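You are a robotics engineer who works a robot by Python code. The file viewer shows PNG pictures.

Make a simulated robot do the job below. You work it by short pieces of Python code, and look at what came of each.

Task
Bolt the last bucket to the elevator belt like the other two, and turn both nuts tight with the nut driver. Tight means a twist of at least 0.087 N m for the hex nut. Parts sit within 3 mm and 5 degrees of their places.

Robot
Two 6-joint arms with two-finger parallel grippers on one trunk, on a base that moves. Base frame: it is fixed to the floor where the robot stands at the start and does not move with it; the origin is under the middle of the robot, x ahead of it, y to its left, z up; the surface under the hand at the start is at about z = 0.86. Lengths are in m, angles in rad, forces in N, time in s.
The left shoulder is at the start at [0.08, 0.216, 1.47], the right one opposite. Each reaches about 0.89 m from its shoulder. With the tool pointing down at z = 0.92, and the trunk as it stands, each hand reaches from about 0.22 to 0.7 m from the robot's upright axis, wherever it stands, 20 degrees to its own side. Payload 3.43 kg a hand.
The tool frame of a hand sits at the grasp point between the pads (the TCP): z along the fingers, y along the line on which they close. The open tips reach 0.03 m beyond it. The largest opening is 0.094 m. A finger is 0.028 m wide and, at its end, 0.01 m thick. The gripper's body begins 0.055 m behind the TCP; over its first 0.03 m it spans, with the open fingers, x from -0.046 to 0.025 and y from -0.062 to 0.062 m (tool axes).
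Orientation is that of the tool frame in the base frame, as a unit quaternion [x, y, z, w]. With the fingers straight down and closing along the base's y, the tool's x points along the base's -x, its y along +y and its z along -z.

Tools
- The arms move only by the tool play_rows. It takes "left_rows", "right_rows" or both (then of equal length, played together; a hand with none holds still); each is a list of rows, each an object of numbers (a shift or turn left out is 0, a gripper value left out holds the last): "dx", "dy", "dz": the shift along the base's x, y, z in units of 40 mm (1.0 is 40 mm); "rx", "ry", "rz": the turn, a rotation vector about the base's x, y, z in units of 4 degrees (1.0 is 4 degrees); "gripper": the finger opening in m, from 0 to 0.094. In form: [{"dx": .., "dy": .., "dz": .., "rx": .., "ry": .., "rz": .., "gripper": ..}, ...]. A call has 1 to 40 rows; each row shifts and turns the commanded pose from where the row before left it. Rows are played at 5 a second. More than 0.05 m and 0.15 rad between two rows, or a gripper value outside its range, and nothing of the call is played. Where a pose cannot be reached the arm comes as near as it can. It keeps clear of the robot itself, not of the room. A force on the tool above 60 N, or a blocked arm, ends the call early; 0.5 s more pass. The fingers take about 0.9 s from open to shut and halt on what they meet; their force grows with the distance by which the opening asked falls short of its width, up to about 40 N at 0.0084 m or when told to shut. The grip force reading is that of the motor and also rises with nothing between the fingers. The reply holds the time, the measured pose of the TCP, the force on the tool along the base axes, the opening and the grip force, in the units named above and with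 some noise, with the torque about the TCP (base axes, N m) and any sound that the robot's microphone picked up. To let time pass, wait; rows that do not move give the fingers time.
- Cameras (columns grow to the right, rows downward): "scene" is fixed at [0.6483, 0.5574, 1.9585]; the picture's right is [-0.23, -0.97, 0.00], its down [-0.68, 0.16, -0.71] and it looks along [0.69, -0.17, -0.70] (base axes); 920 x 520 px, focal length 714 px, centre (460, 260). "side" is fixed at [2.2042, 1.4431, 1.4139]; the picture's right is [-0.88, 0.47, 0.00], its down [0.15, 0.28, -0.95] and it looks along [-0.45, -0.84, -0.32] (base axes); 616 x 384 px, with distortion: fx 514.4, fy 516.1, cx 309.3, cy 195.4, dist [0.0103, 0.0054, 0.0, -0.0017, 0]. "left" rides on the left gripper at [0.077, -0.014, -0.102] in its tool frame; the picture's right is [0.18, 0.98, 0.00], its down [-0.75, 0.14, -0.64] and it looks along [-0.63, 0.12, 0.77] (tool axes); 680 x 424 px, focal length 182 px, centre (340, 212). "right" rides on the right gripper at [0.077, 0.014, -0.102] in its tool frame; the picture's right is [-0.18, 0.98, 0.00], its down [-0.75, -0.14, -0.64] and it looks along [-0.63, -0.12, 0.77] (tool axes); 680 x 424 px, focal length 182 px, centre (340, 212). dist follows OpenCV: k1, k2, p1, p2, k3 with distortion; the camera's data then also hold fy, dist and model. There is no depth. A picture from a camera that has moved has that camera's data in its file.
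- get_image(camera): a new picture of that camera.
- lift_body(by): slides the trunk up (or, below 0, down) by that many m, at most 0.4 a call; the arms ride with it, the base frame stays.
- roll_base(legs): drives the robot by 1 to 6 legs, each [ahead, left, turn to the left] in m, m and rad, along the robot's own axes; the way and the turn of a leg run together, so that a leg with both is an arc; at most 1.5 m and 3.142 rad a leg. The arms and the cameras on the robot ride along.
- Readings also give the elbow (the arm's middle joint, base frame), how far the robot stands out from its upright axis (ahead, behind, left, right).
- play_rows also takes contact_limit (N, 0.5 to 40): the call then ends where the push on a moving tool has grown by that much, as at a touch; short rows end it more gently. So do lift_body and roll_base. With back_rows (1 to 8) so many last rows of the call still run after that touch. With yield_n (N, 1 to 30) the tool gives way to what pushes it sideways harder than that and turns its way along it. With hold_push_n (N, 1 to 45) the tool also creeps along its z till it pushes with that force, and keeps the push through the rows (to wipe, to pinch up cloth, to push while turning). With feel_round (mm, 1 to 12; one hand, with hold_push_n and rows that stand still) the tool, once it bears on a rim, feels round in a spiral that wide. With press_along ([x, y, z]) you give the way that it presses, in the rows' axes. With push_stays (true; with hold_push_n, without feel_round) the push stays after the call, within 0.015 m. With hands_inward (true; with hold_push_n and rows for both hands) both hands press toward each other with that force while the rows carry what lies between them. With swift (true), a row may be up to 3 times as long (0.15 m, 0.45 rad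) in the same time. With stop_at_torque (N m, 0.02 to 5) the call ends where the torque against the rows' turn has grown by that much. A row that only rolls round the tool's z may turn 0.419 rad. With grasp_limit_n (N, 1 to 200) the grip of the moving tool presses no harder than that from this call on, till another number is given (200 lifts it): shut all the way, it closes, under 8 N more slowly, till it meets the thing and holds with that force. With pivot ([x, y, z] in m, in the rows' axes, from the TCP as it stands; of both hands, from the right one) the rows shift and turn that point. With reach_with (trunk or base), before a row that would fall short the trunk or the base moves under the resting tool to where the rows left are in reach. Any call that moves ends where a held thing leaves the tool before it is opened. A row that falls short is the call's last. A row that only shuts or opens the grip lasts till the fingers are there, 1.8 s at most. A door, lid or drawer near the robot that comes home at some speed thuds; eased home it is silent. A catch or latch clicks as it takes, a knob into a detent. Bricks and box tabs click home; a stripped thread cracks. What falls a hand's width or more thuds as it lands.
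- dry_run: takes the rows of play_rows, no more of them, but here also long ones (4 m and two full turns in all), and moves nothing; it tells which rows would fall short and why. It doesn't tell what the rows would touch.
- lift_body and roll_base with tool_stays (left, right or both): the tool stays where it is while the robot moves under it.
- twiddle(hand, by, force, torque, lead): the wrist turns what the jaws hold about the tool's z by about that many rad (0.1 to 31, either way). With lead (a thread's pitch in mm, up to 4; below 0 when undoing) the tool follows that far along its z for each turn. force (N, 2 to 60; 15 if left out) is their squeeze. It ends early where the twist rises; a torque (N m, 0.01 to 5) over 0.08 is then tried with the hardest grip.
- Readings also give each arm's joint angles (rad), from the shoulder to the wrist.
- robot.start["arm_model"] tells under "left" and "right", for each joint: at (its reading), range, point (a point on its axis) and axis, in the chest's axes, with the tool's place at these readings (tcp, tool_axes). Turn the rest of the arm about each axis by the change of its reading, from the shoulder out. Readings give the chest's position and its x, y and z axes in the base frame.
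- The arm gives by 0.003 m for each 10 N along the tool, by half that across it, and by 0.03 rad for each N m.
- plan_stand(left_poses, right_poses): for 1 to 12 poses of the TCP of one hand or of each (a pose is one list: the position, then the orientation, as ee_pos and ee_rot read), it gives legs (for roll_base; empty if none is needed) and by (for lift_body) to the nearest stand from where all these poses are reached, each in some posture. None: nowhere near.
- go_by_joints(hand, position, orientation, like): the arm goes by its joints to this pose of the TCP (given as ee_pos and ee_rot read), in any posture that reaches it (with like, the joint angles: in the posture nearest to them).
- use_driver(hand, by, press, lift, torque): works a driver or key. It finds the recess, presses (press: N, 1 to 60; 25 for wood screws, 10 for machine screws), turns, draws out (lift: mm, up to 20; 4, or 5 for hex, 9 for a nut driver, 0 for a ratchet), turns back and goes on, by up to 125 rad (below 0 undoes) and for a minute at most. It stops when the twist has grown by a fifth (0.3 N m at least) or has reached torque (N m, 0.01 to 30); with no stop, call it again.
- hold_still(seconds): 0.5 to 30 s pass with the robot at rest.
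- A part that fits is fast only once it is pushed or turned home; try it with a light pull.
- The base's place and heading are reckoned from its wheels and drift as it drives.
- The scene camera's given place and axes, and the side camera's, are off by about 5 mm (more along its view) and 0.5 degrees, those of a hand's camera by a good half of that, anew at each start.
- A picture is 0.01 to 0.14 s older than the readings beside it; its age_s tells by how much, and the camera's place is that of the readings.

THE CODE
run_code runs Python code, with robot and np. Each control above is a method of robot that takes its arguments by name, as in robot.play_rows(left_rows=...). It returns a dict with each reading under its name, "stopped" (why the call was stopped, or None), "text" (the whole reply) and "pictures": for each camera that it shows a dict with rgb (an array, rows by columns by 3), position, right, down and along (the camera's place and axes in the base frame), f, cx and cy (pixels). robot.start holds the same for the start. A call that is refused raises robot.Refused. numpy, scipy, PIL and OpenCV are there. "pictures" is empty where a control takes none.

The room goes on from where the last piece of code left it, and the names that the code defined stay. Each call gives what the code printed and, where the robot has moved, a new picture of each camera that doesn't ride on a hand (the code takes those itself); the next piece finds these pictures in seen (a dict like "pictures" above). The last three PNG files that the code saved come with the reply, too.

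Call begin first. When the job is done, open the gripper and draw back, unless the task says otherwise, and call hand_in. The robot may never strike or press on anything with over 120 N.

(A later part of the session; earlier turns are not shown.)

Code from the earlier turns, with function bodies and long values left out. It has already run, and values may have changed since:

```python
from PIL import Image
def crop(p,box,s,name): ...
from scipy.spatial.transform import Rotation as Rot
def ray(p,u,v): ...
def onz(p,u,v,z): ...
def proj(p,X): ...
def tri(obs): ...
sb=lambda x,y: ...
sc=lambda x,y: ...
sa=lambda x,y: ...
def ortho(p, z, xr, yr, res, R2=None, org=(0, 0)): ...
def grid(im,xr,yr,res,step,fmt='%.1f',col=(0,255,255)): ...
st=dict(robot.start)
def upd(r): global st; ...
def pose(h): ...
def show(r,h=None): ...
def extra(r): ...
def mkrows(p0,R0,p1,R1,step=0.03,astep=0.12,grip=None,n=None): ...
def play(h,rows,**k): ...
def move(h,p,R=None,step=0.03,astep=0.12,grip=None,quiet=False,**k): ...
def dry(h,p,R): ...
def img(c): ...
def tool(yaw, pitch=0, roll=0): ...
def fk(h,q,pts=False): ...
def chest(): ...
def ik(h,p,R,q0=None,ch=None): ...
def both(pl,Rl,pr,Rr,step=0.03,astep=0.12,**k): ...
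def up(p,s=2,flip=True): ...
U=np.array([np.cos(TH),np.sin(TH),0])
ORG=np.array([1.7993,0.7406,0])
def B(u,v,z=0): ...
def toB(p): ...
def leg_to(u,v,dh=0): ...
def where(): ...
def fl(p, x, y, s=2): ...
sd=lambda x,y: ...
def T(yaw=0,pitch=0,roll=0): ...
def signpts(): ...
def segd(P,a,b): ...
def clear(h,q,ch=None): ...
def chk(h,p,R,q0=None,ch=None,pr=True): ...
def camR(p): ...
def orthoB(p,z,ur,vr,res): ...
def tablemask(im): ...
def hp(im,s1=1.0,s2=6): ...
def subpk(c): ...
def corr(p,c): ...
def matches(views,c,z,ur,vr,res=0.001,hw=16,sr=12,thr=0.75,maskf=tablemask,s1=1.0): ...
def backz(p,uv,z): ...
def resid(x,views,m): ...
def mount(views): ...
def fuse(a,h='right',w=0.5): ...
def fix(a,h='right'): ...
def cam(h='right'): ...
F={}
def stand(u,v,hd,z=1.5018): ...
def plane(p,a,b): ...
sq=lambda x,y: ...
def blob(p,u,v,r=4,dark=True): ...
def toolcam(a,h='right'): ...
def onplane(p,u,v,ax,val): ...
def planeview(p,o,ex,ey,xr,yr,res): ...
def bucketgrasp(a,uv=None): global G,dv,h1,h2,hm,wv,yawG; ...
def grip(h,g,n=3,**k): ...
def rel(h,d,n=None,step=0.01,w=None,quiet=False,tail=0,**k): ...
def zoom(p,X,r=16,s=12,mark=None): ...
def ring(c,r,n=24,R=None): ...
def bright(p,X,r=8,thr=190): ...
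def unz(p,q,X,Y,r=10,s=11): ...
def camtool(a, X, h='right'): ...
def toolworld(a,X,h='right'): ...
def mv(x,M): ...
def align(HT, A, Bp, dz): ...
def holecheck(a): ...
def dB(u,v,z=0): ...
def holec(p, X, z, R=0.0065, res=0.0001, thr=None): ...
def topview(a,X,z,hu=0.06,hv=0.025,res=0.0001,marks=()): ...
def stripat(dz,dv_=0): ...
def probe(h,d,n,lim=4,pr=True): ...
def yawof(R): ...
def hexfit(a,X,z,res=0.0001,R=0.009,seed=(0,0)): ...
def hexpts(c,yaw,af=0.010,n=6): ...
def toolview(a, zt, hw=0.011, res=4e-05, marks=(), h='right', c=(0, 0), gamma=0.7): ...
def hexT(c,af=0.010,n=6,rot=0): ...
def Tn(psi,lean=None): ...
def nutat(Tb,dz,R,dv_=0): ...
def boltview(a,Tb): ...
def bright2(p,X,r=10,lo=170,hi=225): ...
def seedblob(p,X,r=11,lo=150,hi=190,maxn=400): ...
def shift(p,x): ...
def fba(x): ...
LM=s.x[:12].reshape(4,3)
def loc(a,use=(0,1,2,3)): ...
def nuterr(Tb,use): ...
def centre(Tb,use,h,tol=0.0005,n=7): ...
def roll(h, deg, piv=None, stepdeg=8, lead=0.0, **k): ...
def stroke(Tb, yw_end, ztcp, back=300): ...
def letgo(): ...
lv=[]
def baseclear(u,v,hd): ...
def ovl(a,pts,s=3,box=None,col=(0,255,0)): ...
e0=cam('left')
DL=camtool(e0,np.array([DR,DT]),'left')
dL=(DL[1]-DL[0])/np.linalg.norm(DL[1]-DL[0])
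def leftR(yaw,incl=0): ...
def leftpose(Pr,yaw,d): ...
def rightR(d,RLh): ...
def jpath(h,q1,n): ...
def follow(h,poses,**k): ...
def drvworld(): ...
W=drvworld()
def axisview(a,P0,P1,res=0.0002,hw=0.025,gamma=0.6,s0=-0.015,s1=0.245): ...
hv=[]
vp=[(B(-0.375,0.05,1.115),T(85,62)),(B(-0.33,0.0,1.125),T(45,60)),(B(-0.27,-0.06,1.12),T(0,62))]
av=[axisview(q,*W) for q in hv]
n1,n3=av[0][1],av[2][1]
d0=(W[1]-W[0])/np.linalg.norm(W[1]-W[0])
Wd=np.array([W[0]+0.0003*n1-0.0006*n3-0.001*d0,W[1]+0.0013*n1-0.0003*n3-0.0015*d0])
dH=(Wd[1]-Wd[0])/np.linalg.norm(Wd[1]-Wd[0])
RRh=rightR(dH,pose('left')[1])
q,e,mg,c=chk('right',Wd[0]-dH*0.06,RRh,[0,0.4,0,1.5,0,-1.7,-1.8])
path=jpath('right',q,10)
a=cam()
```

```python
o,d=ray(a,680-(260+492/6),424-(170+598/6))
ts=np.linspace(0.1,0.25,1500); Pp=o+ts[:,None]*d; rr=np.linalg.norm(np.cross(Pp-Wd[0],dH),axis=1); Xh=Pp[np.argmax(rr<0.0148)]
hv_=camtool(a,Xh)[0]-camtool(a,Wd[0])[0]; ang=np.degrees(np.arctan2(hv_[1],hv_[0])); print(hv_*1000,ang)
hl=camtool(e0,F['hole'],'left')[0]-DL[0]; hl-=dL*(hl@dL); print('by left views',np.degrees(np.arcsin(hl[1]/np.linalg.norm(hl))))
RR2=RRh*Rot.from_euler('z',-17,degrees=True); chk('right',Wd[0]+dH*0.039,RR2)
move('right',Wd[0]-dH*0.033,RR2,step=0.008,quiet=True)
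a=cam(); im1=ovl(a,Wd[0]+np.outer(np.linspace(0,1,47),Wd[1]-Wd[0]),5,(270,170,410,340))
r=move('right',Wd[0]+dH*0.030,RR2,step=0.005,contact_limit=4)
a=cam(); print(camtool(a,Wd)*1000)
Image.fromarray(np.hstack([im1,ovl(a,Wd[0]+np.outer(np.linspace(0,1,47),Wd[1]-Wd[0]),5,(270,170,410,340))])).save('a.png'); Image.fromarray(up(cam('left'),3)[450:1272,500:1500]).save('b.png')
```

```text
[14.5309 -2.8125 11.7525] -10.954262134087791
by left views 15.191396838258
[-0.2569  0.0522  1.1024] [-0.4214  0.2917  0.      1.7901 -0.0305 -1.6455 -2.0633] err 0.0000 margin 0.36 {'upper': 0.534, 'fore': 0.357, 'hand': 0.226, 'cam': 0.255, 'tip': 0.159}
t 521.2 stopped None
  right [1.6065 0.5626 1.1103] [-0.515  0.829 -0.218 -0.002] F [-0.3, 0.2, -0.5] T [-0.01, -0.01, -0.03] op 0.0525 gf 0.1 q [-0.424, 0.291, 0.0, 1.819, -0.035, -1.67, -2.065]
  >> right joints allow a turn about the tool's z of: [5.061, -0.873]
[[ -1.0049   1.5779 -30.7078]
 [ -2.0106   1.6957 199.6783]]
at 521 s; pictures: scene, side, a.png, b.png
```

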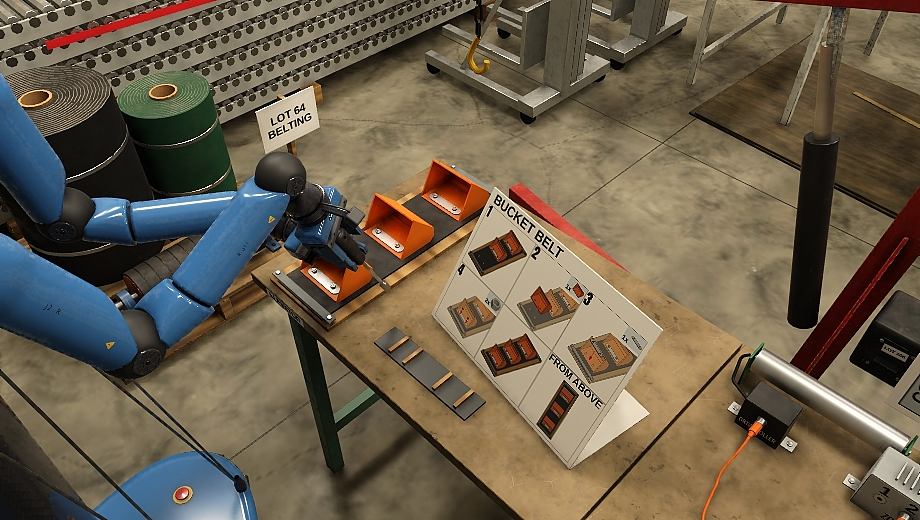

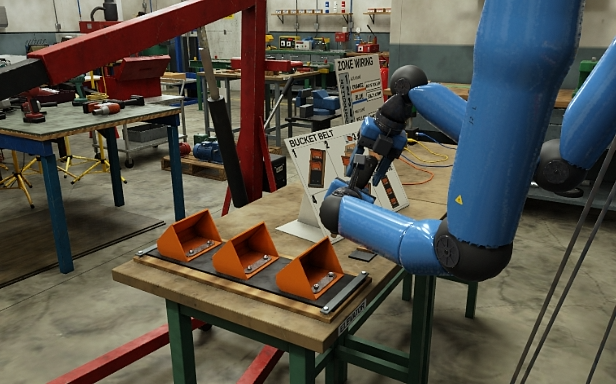

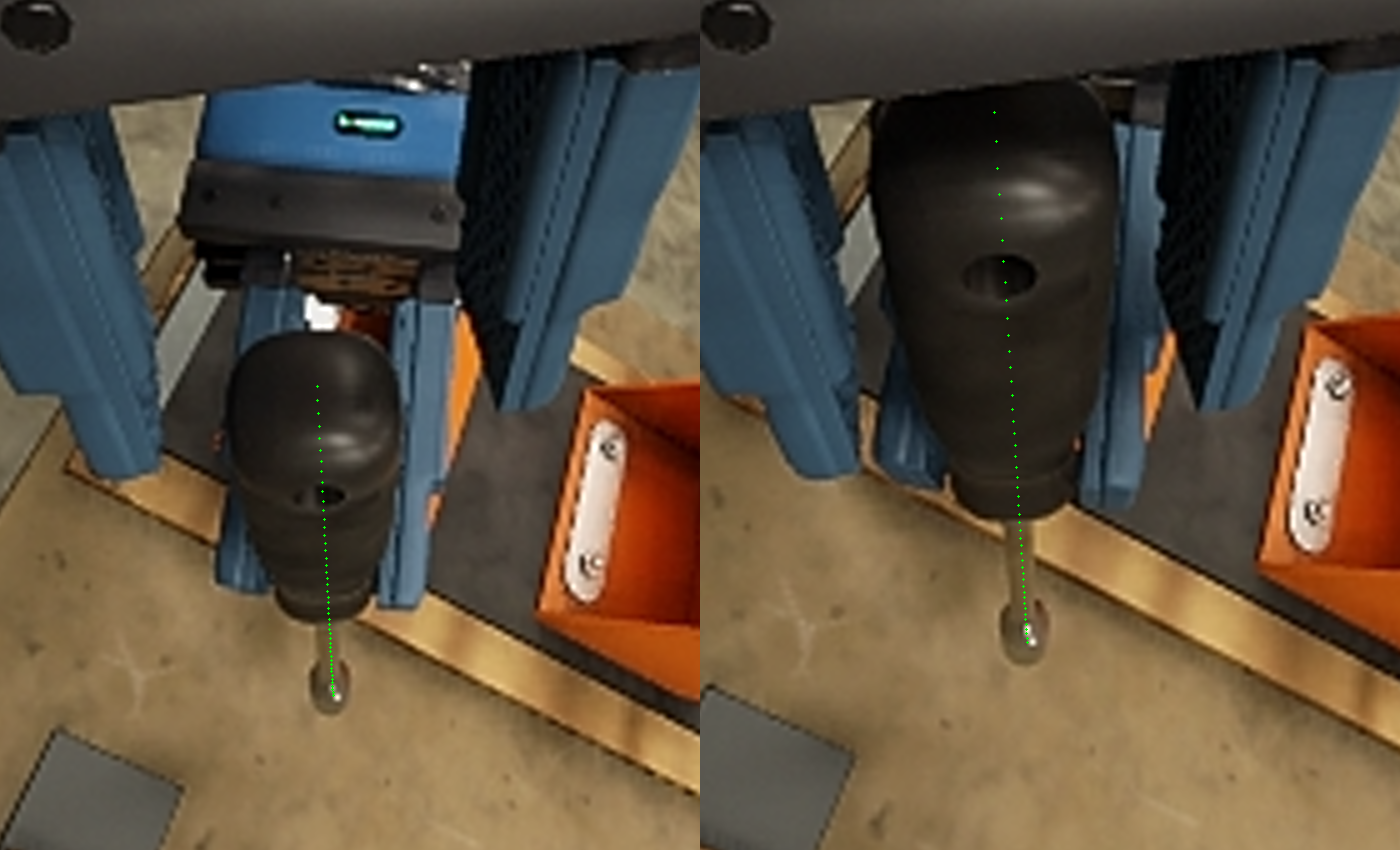

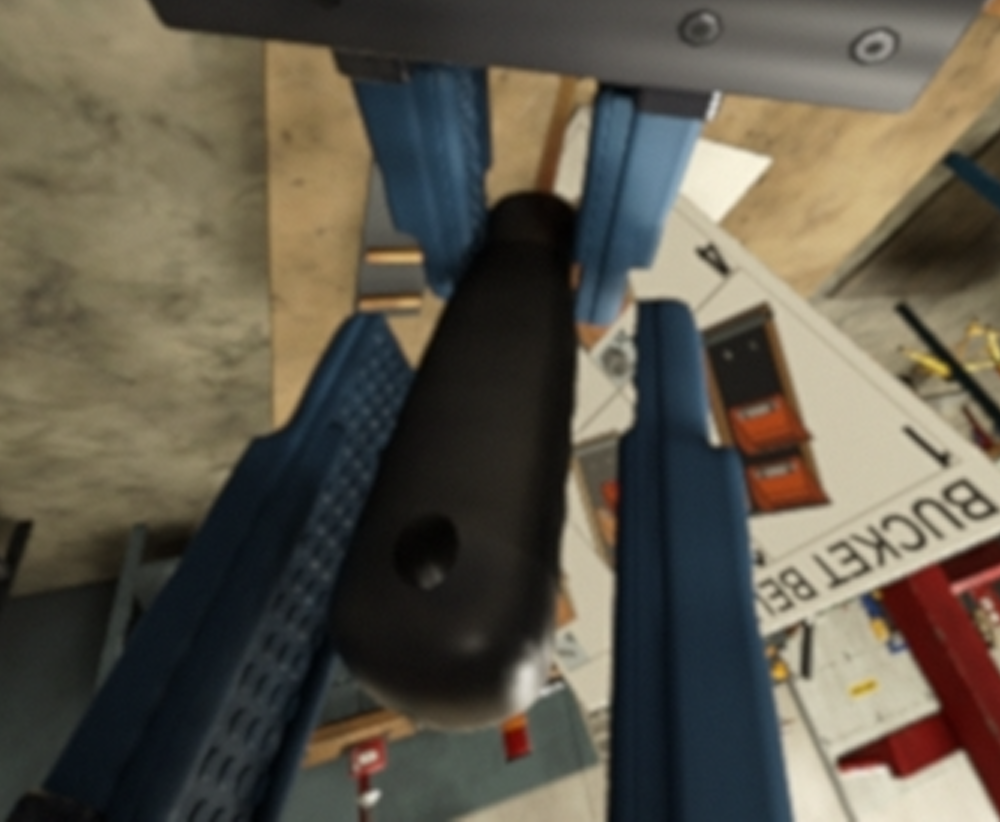

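```python
Rn=pose('right')[1]
r=rel('right',Rn.apply([-0.0009,0.0017,0.008]),n=4,w=Rn.apply([0,0,np.radians(4)]),contact_limit=4,tail=2)
a=cam(); print(camtool(a,Wd)*1000)
grip('right',0.042,1)
r=grip('right',0.0,grasp_limit_n=200); show(r,'left')
h0=cam(); Image.fromarray(ovl(h0,toolworld(h0,np.outer(np.arange(-0.035,0.195,0.005),[0,0,1])),6,(270,170,410,340))).save('a.png'); Image.fromarray(up(cam('left'),3)[450:1272,500:1500]).save('b.png')
```

```text
t 522.6 stopped None
  right [1.6064 0.5613 1.103 ] [-0.486  0.846 -0.217  0.006] F [0.5, -0.2, -0.7] T [0.0, 0.01, 0.01] op 0.0525 gf 0.1 q [-0.421, 0.288, 0.0, 1.799, -0.031, -1.651, -1.998]
  >> right joints allow a turn about the tool's z of: [4.887, -0.873]
[[ -0.7965  -0.9627 -37.8304]
 [ -1.2182  -0.9795 192.5575]]
t 523.6 stopped None
  right [1.6069 0.5615 1.1039] [-0.486  0.846 -0.217  0.006] F [0.7, 0.5, -0.9] T [0.04, -0.01, -0.01] op 0.0424 gf 0.0 q [-0.421, 0.29, 0.0, 1.798, -0.031, -1.651, -1.998]
  >> right joints allow a turn about the tool's z of: [4.887, -0.873]
t 525.7 stopped None
  right [1.6064 0.5617 1.1039] [-0.486  0.846 -0.217  0.006] F [2.0, -1.3, 1.0] T [0.18, -0.13, 0.06] op 0.0319 gf 40.5 q [-0.419, 0.288, 0.0, 1.799, -0.03, -1.651, -1.998]
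  >> right joints allow a turn about the tool's z of: [4.887, -0.873]
t 525.7 stopped None
  left [1.6306 0.5598 1.059 ] [-0.171  0.728 -0.408 -0.524] F [-1.4, 0.7, 0.2] T [-0.19, 0.08, -0.12] op 0.0265 gf 40.2 q [-0.122, 0.017, 0.0, 1.489, 1.468, -0.761, 1.171]
at 526 s; pictures: scene, side, a.png, b.png
```

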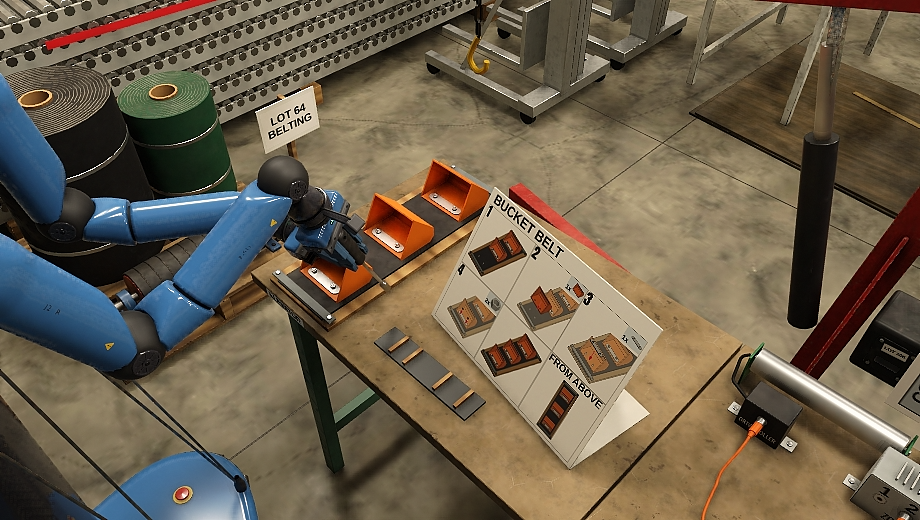

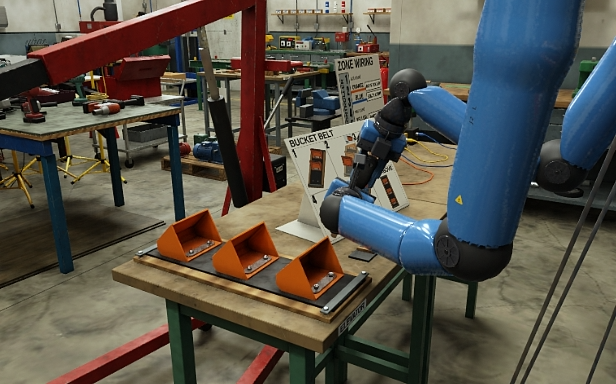

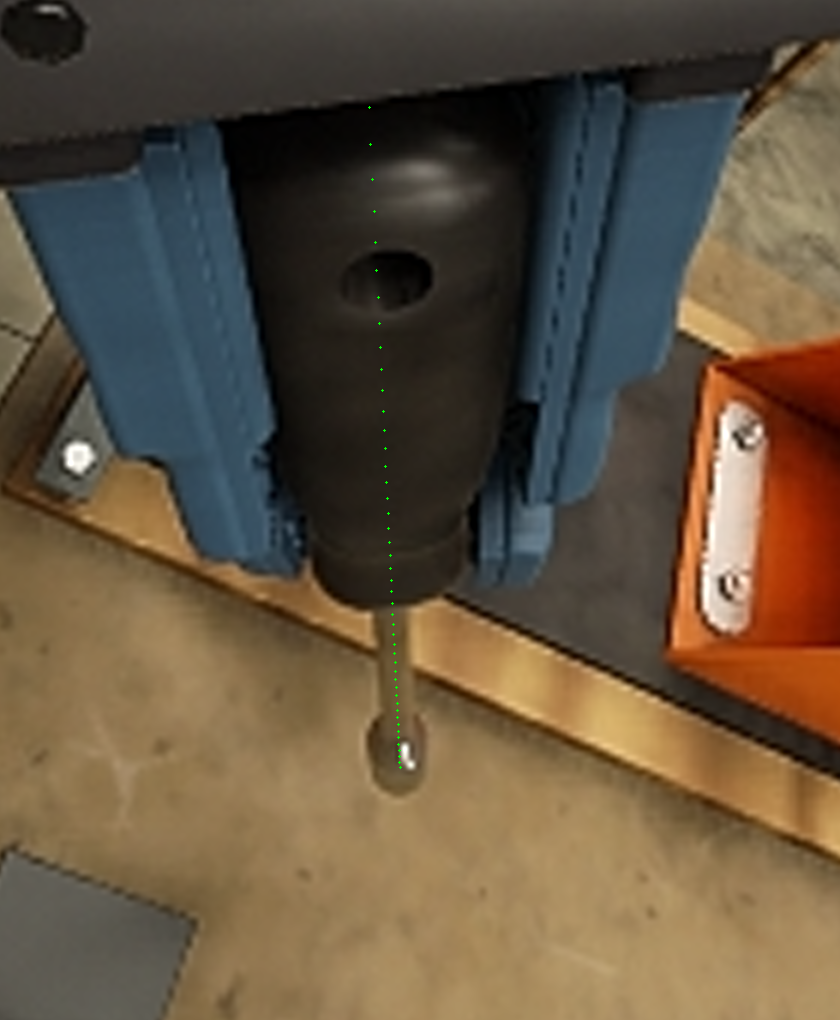

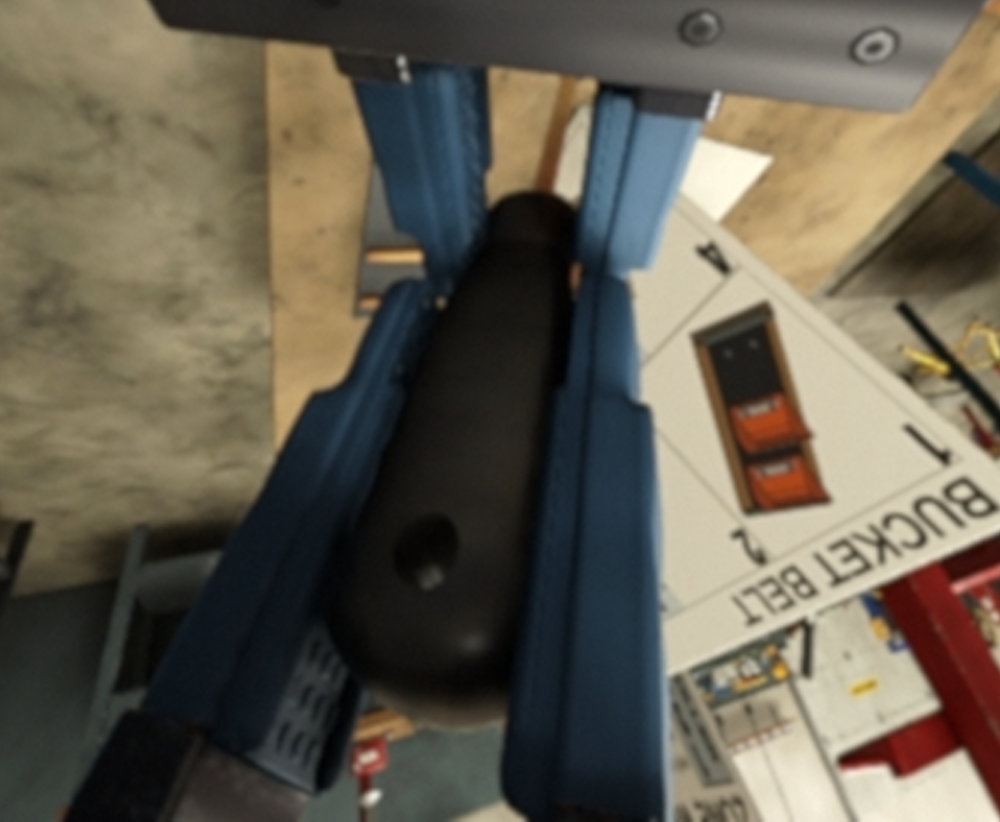

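```python
pl,Rl_=pose('left'); pr,Rr_=pose('right')
HO=dict(rel=(Rr_.inv().apply(pl-pr),Rr_.inv()*Rl_),right=(toB(pr),Rr_),left=(toB(pl),Rl_),ql=st['left_joint angles'],qr=st['right_joint angles'])
grip('left',0.055)
r=rel('left',-Rl_.apply([0,0,0.08]),step=0.008,contact_limit=4)
show(r,'right')
h1=cam(); 
def tipview(a,zt,h='right'): return toolview(a,zt,0.015,0.00006,marks=[(ring([0,0,zt],0.007),(0,255,0))],h=h,gamma=0.8)
Image.fromarray(np.hstack([ovl(h1,toolworld(h1,np.outer(np.arange(-0.035,0.195,0.005),[0,0,1])),4,(270,170,410,340))[:500],tipview(h0,0.1925),tipview(h1,0.1925)])).save('a.png')
Image.fromarray(up(cam('left'))).save('b.png')
```

```text
t 527.2 stopped None
  left [1.6307 0.5596 1.0587] [-0.171  0.728 -0.408 -0.524] F [0.8, 0.8, 0.0] T [0.0, 0.03, 0.02] op 0.0546 gf 0.0 q [-0.122, 0.019, 0.0, 1.487, 1.47, -0.761, 1.169]
  >> left joints allow a turn about the tool's z of: [4.189, -1.745]
t 530.8 stopped None
  left [1.6813 0.6219 1.0688] [-0.171  0.728 -0.408 -0.524] F [-0.7, -0.3, 0.7] T [0.03, 0.0, 0.0] op 0.0546 gf 0.1 q [0.059, -0.133, 0.0, 1.679, 1.443, -0.946, 1.196]
  >> left joints allow a turn about the tool's z of: [4.189, -1.745]
t 530.8 stopped None
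  right [1.6057 0.5598 1.1034] [-0.486  0.847 -0.216  0.007] F [0.0, 0.2, 0.1] T [0.05, 0.02, 0.01] op 0.0319 gf 39.7 q [-0.419, 0.288, 0.0, 1.799, -0.03, -1.653, -2.0]
at 531 s; pictures: scene, side, a.png, b.png
```

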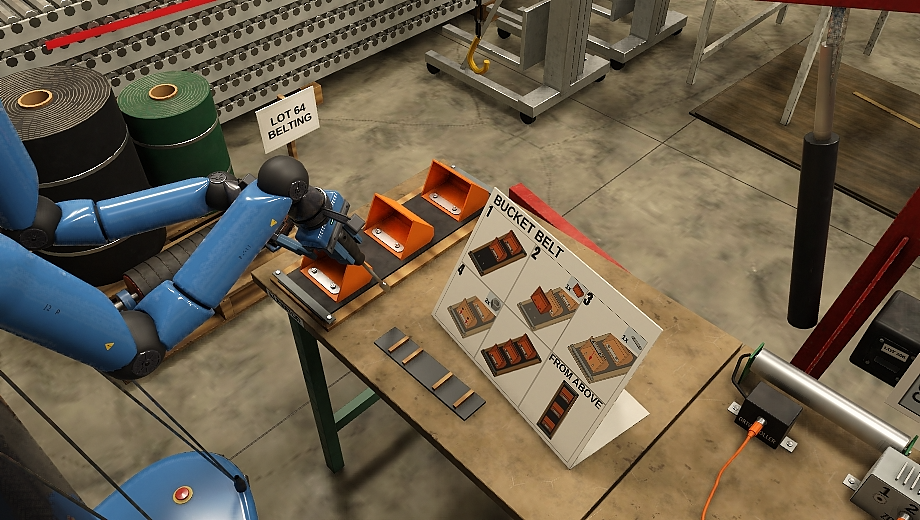

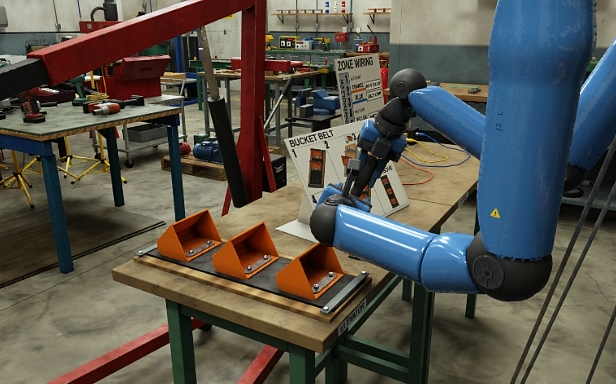

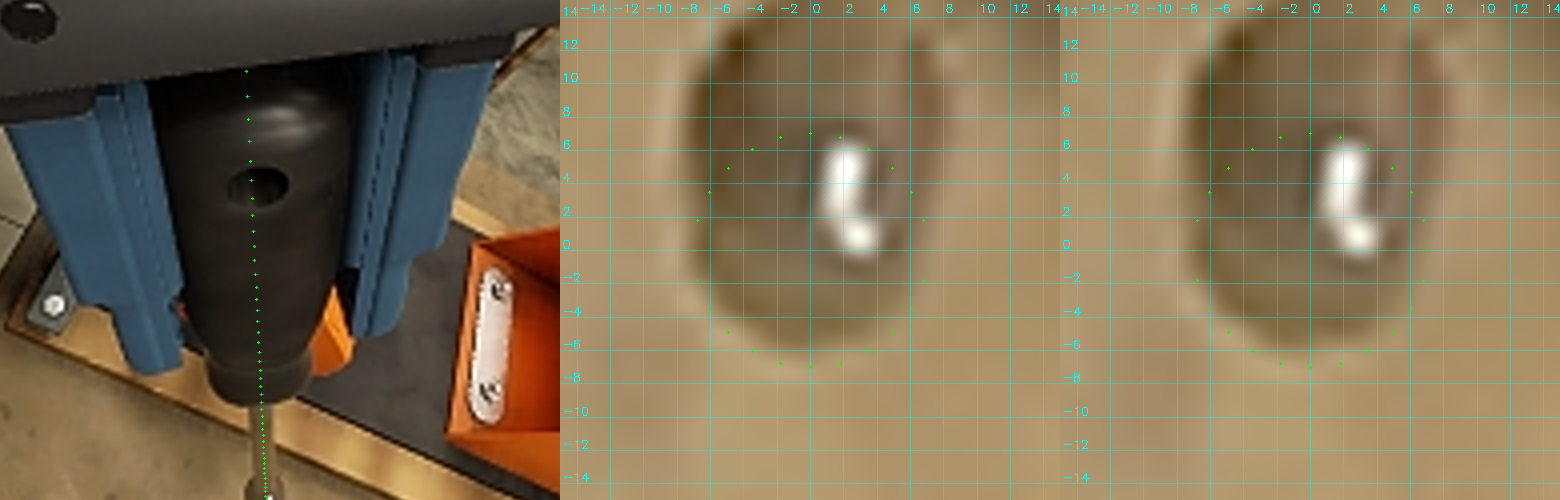

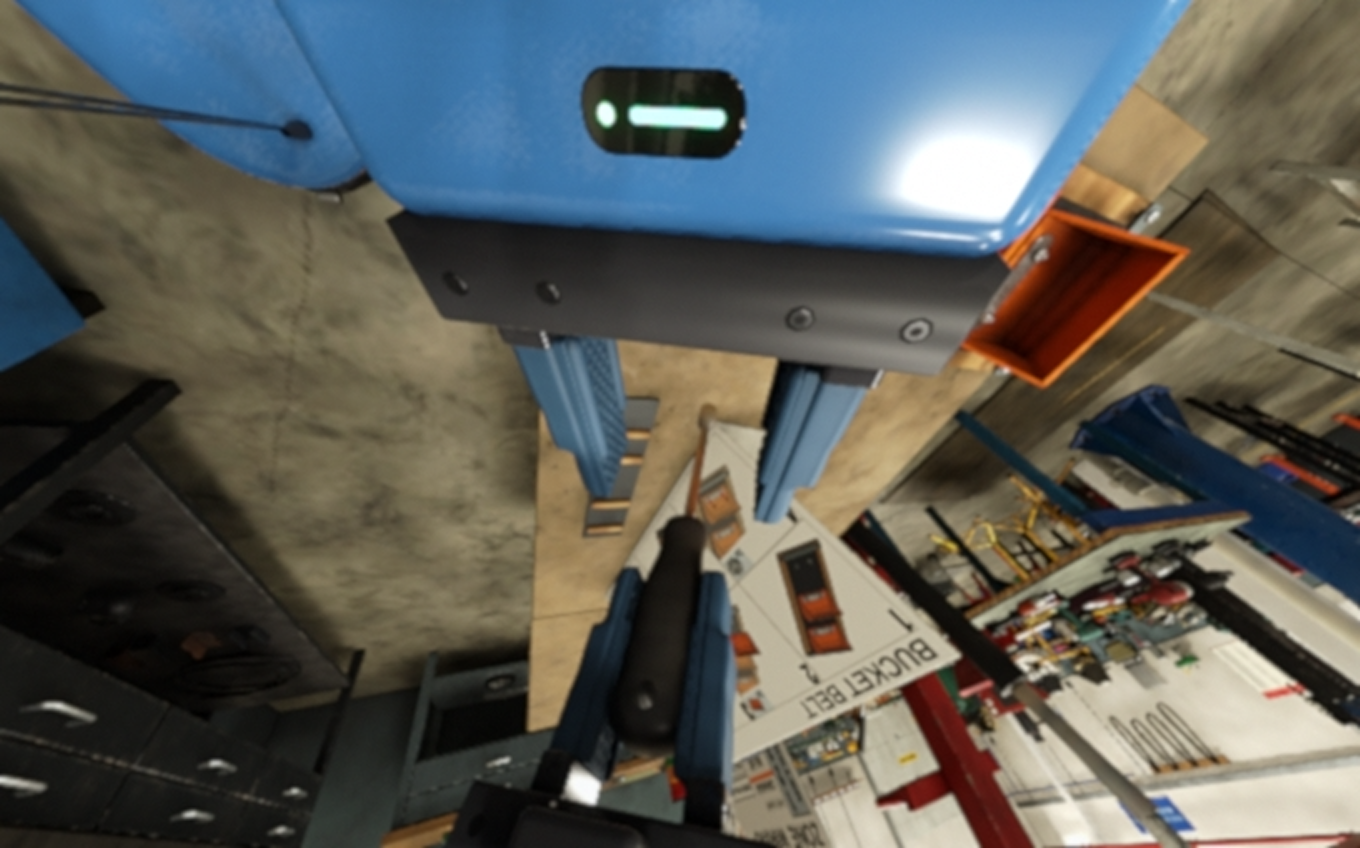

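```python
DTIP=np.array([-0.001,0.0005,0.1925])
nutc=B(-0.103,0.083,0.89)
def camat(p,R,h='left'):
    tc=toolcam(lv[0],h); q=dict(tc); q['position']=p+R.apply(tc['position']); q['right'],q['down'],q['along']=(R.as_matrix()@camR(tc)).T; return q
for p,R in [(B(-0.02,-0.03,0.96),T(-35,72,180)),(B(-0.03,-0.03,0.95),T(-35,68,180)),(B(-0.04,-0.02,0.96),T(-35,60,180))]:
    q,e,mg=ik('left',p,R); c=camat(p,R); print(q,round(e,4),round(mg,2),toB(c['position']),np.array([680,424])-proj(c,np.array([nutc+0.032*U,nutc-0.032*U])).round())
obsL=(B(-0.03,-0.035,0.96),T(-35,62,180))
move('left',B(-0.03,-0.04,1.05),T(-60,70,180),step=0.015,astep=0.08)
move('left',*obsL,step=0.015,astep=0.08)
Image.fromarray(up(cam('left'))).save('a.png')
pr,Rr_=pose('right'); Rv=T(60)
for t in np.linspace(0,1,5):
    p=pr+(B(-0.25,0.04,1.11)-pr)*t; R=Rot.from_rotvec((Rv*Rr_.inv()).as_rotvec()*t)*Rr_; q,e,mg=ik('right',p,R); print(q,round(e,4),round(mg,2),toB(p+R.apply(DTIP)))
```

```text
[ 0.1668 -0.5259  0.      1.738   1.6057 -0.4092  1.3915] 0.0 0.63 [ 0.0303 -0.0816  1.0649] [[362. 266.]
 [325. 276.]]
[ 0.0824 -0.5136  0.      1.7442  1.3761 -0.3271  1.6416] 0.0 0.64 [ 0.016  -0.0755  1.0596] [[368. 277.]
 [327. 289.]]
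[ 0.0137 -0.4889  0.      1.8521  0.6428 -0.4081  2.3976] 0.0 0.6 [-0.0031 -0.0525  1.0774] [[371. 277.]
 [327. 293.]]
t 533.0 stopped None
  left [1.7418 0.7367 1.0512] [-0.38   0.71  -0.315 -0.502] F [0.5, 0.6, -0.2] T [-0.05, -0.03, 0.01] op 0.0546 gf 0.1 q [0.375, -0.426, 0.0, 1.976, 1.244, -1.119, 1.63]
  >> left hand out of reach, approached as far as the arm can: row 10 (row 10: the arm would meet the robot's body; short by 0.011 m and 0.035 rad) | left joints allow a turn about the tool's z of: [4.538, -1.222]
t 534.9 stopped None
  left [1.7555 0.7531 0.9606] [-0.588  0.624 -0.35  -0.377] F [0.3, -0.1, -0.2] T [0.01, -0.04, 0.05] op 0.0546 gf 0.0 q [0.063, -0.536, 0.0, 1.855, 0.866, -0.393, 2.161]
  >> left joints allow a turn about the tool's z of: [5.236, -0.873]
[-0.4161  0.2947  0.      1.7894 -0.0305 -1.6495 -2.0006] 0.0 0.36 [-0.259   0.133   0.9285]
[-0.4376  0.3497  0.      1.7387 -0.0736 -1.7627 -1.7371] 0.0 0.24 [-0.2645  0.1112  0.9228]
[-0.445   0.4074  0.      1.6744 -0.0817 -1.8698 -1.4818] 0.0 0.14 [-0.2647  0.0874  0.9189]
[-0.4397  0.4629  0.      1.6024 -0.0562 -1.9641 -1.2276] 0.0 0.04 [-0.2594  0.0631  0.917 ]
[-0.424   0.5015  0.      1.5325  0.0002 -2.0071 -0.9695] 0.0077 0.0 [-0.2489  0.0401  0.9175]
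at 535 s; pictures: scene, side, a.png
```

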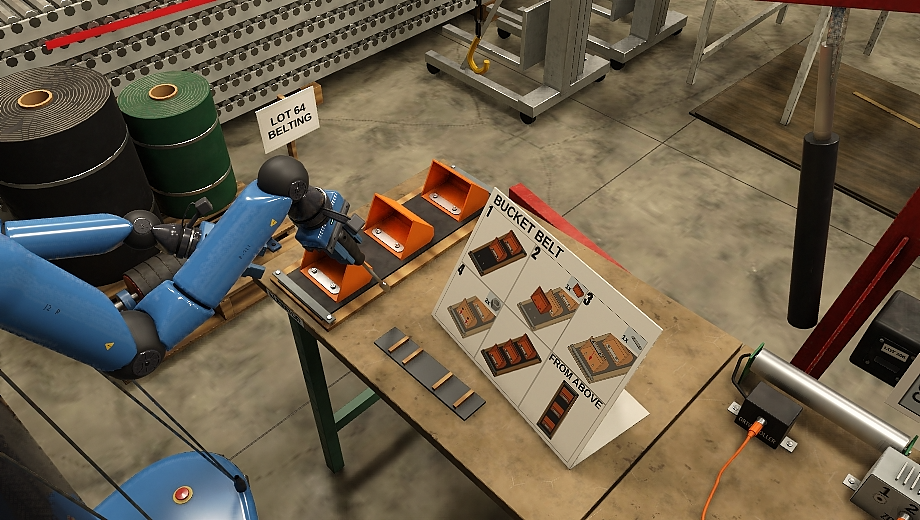

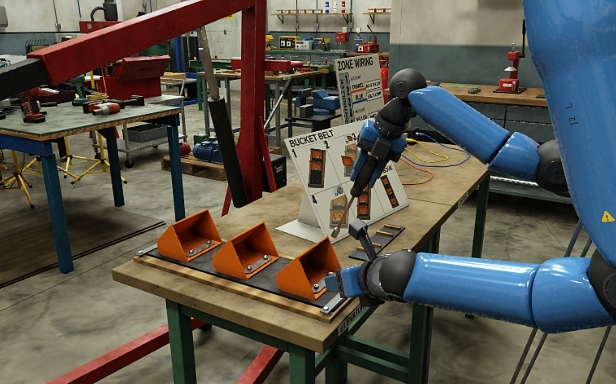

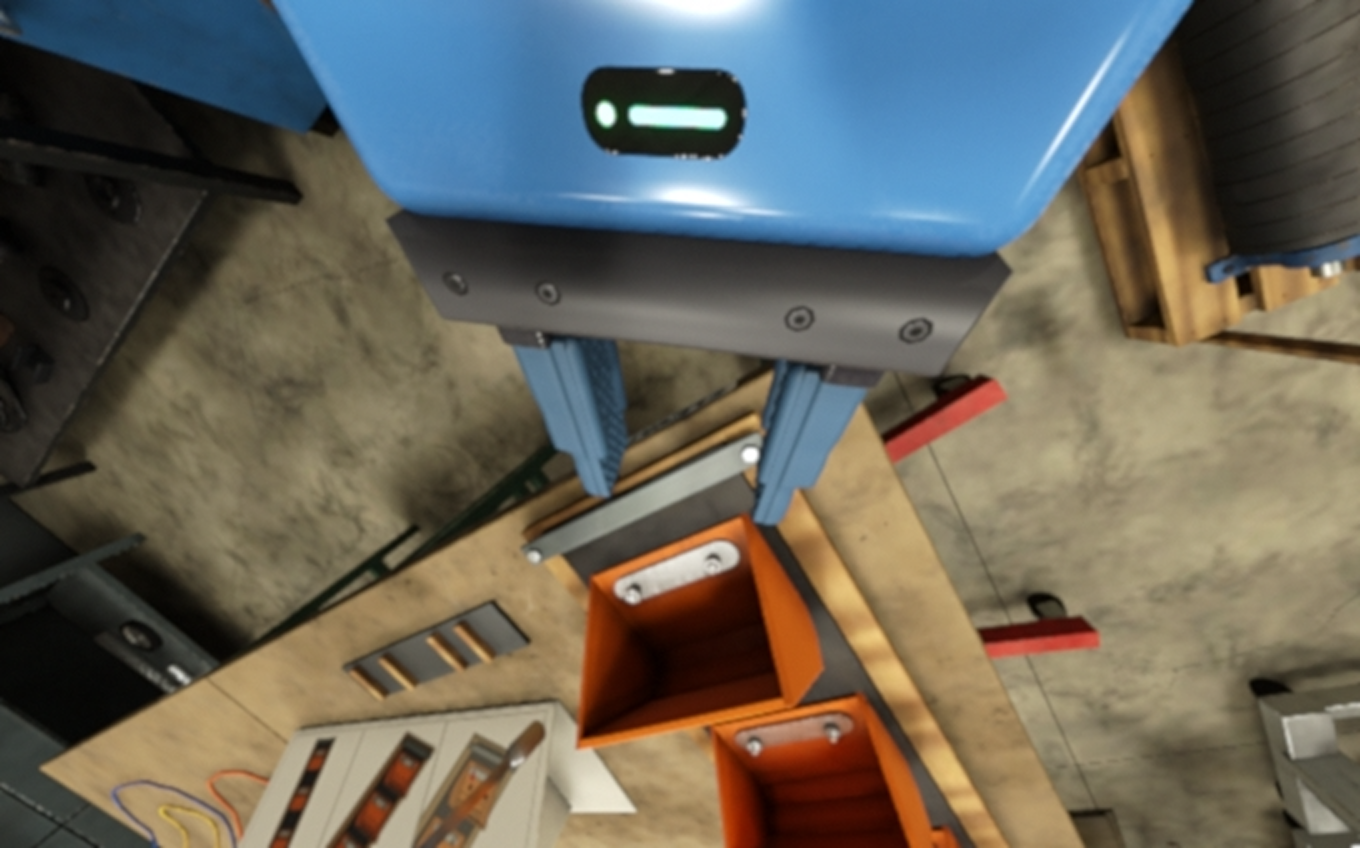

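```python
print(toB(st['left_elbow']),st['left_wrist_force'])
def tipto(P,R): return np.array(P)-R.apply(DTIP)
R_a=T(0,10,-90); chk('right',tipto(B(-0.25,0.06,0.93),R_a),R_a); chk('right',tipto(B(-0.13,0.05,0.925),T(0,3)),T(0,3))
move('right',tipto(B(-0.25,0.06,0.93),R_a),R_a,step=0.012,astep=0.06)
move('right',tipto(B(-0.23,0.045,0.93),T(0,8)),T(0,8),step=0.012,astep=0.1,quiet=True)
move('right',tipto(B(-0.125,0.05,0.925),T(0,3)),T(0,3),step=0.012,astep=0.1)
a=cam(); Image.fromarray(up(a,4)[900:1696,900:1900]).save('a.png'); Image.fromarray(up(cam('left'),4)[700:1696,900:1900]).save('b.png')
```

```text
[ 0.1581 -0.4673  1.1693] [0.3, -0.1, -0.2]
[-0.251   0.0271  1.1197] [-0.43    0.3959  0.      1.7443 -0.0155 -1.9662 -1.4945] err 0.0000 margin 0.04 {'upper': 0.514, 'fore': 0.353, 'hand': 0.246, 'cam': 0.292, 'tip': 0.195}
[-0.1305  0.0389  1.1172] [-0.6565  0.5501  0.      1.4876 -0.0173 -1.9877  0.3027] err 0.0000 margin 0.02 {'upper': 0.505, 'fore': 0.368, 'hand': 0.283, 'cam': 0.397, 'tip': 0.245}
t 537.2 stopped None
  right [1.5996 0.5883 1.1214] [-0.272  0.958 -0.084  0.025] F [0.0, -0.1, -1.1] T [0.0, 0.02, 0.03] op 0.0319 gf 40.0 q [-0.433, 0.389, 0.0, 1.758, -0.016, -1.97, -1.492]
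  >> right joints allow a turn about the tool's z of: [4.363, -1.396]
t 543.1 stopped None
  right [1.7121 0.6403 1.1156] [ 0.487  0.873 -0.014  0.024] F [0.0, 1.0, -1.0] T [-0.03, 0.01, -0.01] op 0.0319 gf 40.2 q [-0.665, 0.548, 0.0, 1.489, -0.019, -1.984, 0.307]
  >> right joints allow a turn about the tool's z of: [2.618, -3.316]
at 543 s; pictures: scene, side, a.png, b.png
```

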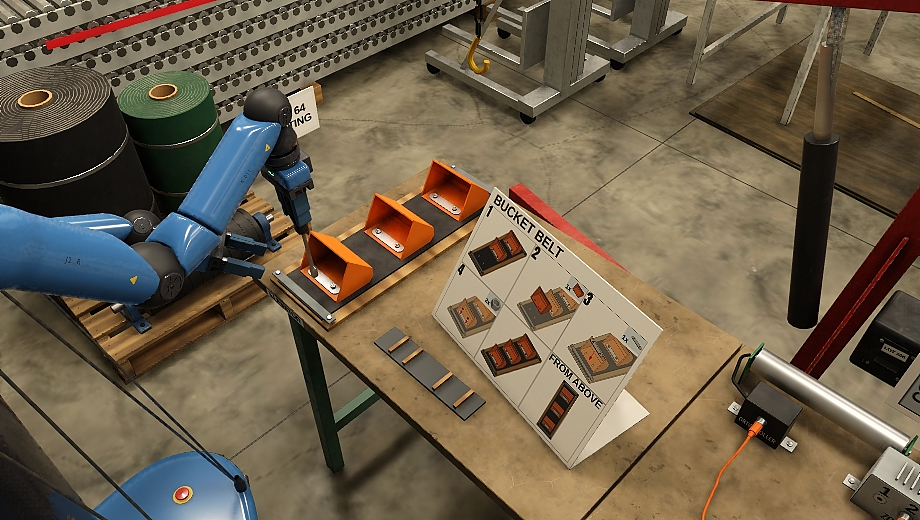

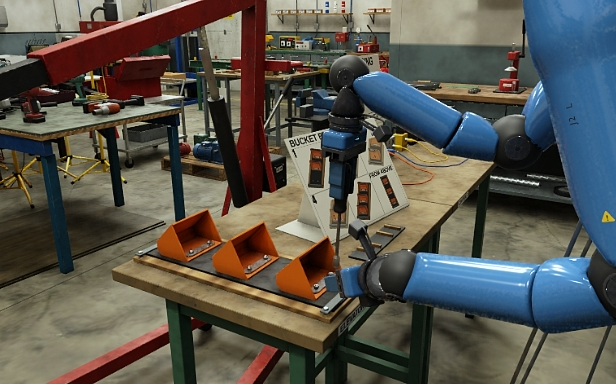

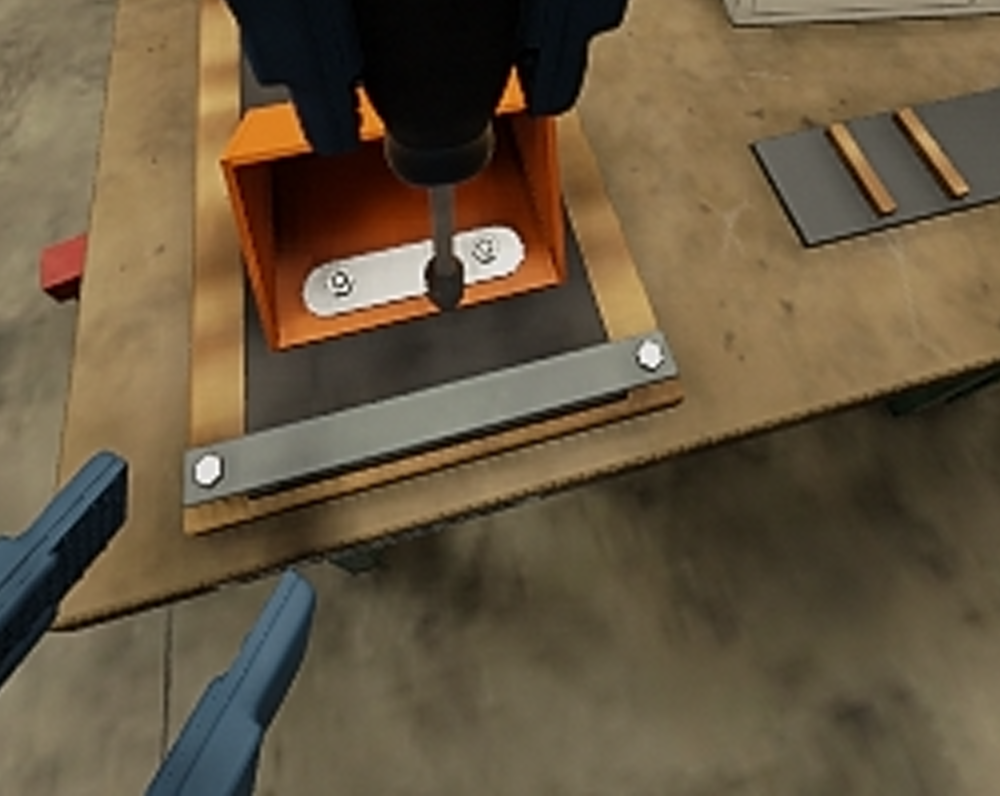

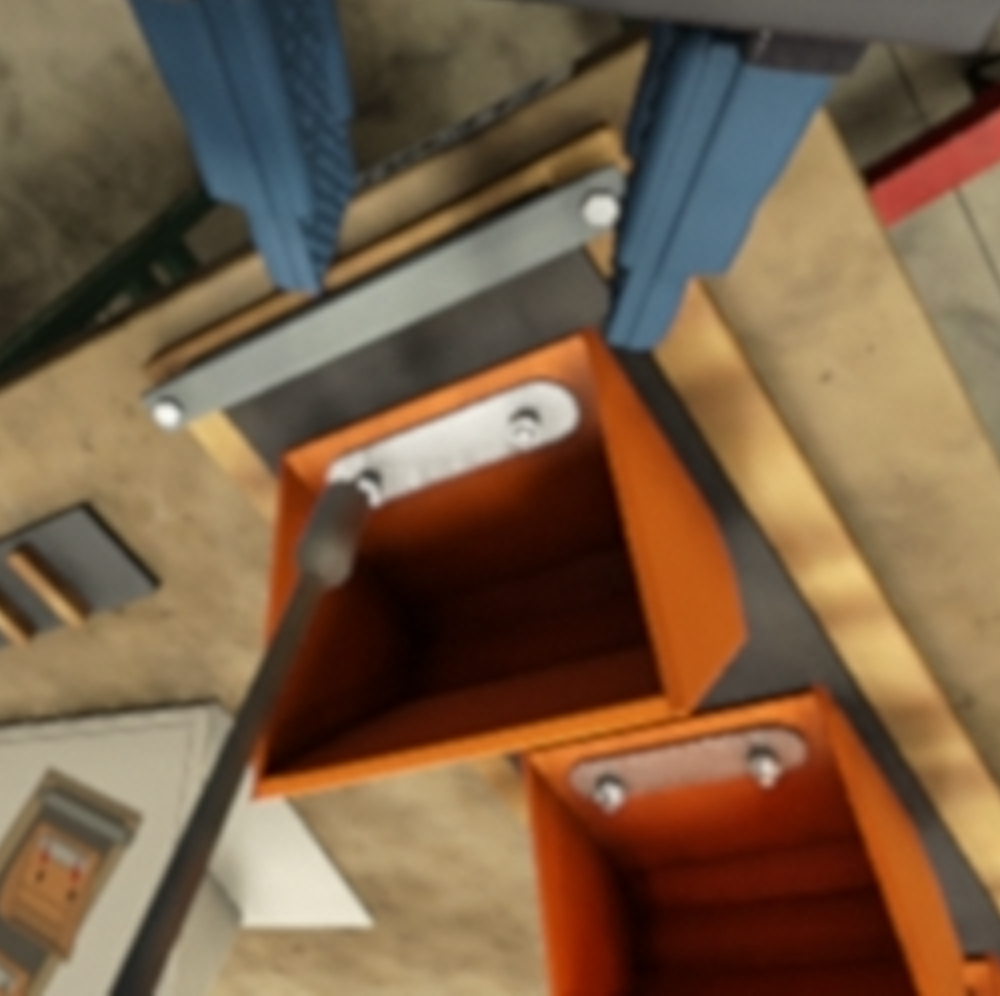

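```python
a=cam('right'); b=cam('left')
Image.fromarray(np.ascontiguousarray(up(a,2))).save('a.png')
Image.fromarray(np.ascontiguousarray(up(b,2))).save('b.png')
```

```text
at 543 s; pictures: a.png, b.png
```

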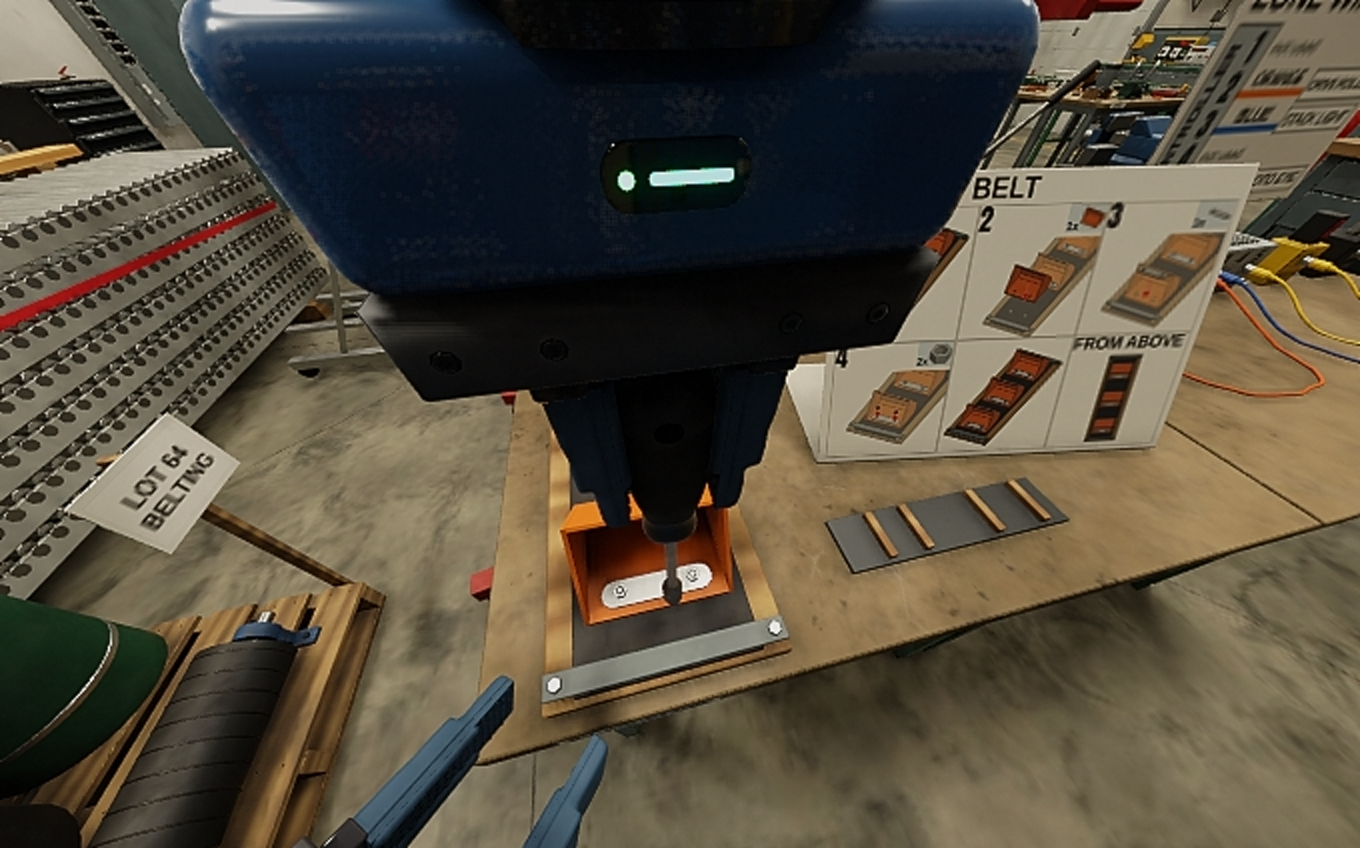

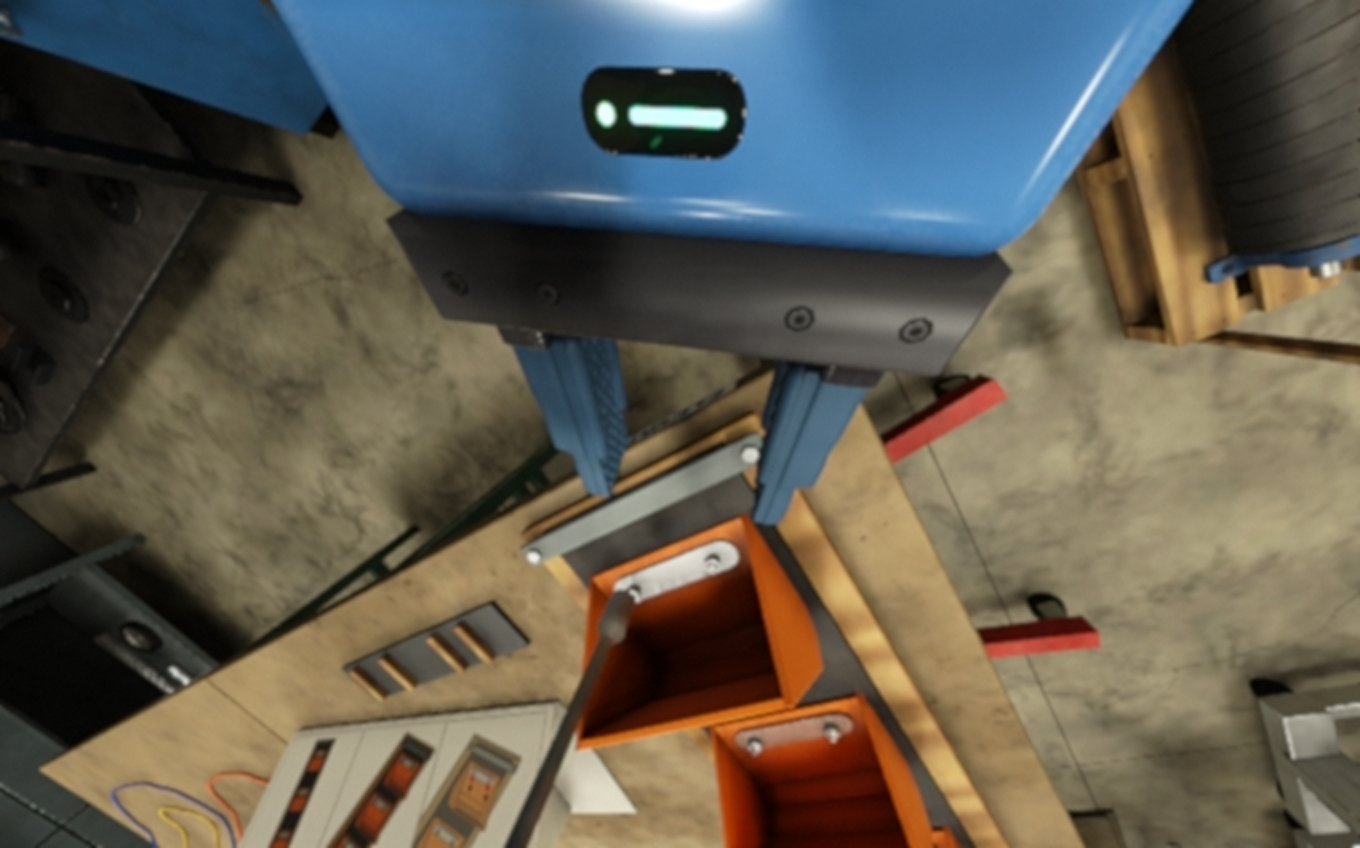

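```python
LM_old=LM.copy()
def blobs(p,seeds,r=8):
    out=[]
    for X in seeds:
        out.append(seedblob(p,X,r))
    return out
c1=onz(*fl(a,1107,1368,4),0.8874); c2=onz(*fl(a,1550,1254,4),0.8873)
print(toB(c1),toB(c2))
bl=blobs(a,[c1,c2]); print(bl)
c1=onz(a,*bl[0],0.8874); c2=onz(a,*bl[1],0.8873)
print(toB(c1),toB(c2),np.linalg.norm(c1-c2),np.linalg.norm(LM_old[2]-LM_old[3]))
def reg2(P,Q):
    P=np.array(P)[:,:2];Q=np.array(Q)[:,:2]; pc,qc=P.mean(0),Q.mean(0); H=(P-pc).T@(Q-qc)
    th=np.arctan2(H[0,1]-H[1,0],H[0,0]+H[1,1]); R=np.array([[np.cos(th),-np.sin(th)],[np.sin(th),np.cos(th)]])
    return (lambda X: np.c_[(np.atleast_2d(X)[:,:2]-pc)@R.T+qc,np.atleast_2d(X)[:,2]]),np.degrees(th)
f,th=reg2(LM_old[2:],[c1,c2]); LM=f(LM_old); print(th,toB(LM))
ims=[zoom(a,X,14,12,mark=[(LM,(0,255,0))]) for X in LM]
ims2=[zoom(b,X,14,12,mark=[(LM,(0,255,0))]) for X in LM]
Image.fromarray(np.vstack([np.hstack(ims),np.hstack(ims2)])).save('a.png')
```

```text
[-0.0296  0.0176  0.8874] [-0.2056  0.0236  0.8873]
[array([403.0511,  81.5837]), array([292.3767, 110.4749])]
[-0.0299  0.017   0.8874] [-0.2058  0.0235  0.8873] 0.17598868578684182 0.176114036950813
0.6115656924119945 [[-0.084   0.0729  0.8968]
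 [-0.1479  0.0752  0.8968]
 [-0.0299  0.017   0.8874]
 [-0.2058  0.0235  0.8873]]
at 543 s; pictures: a.png
```

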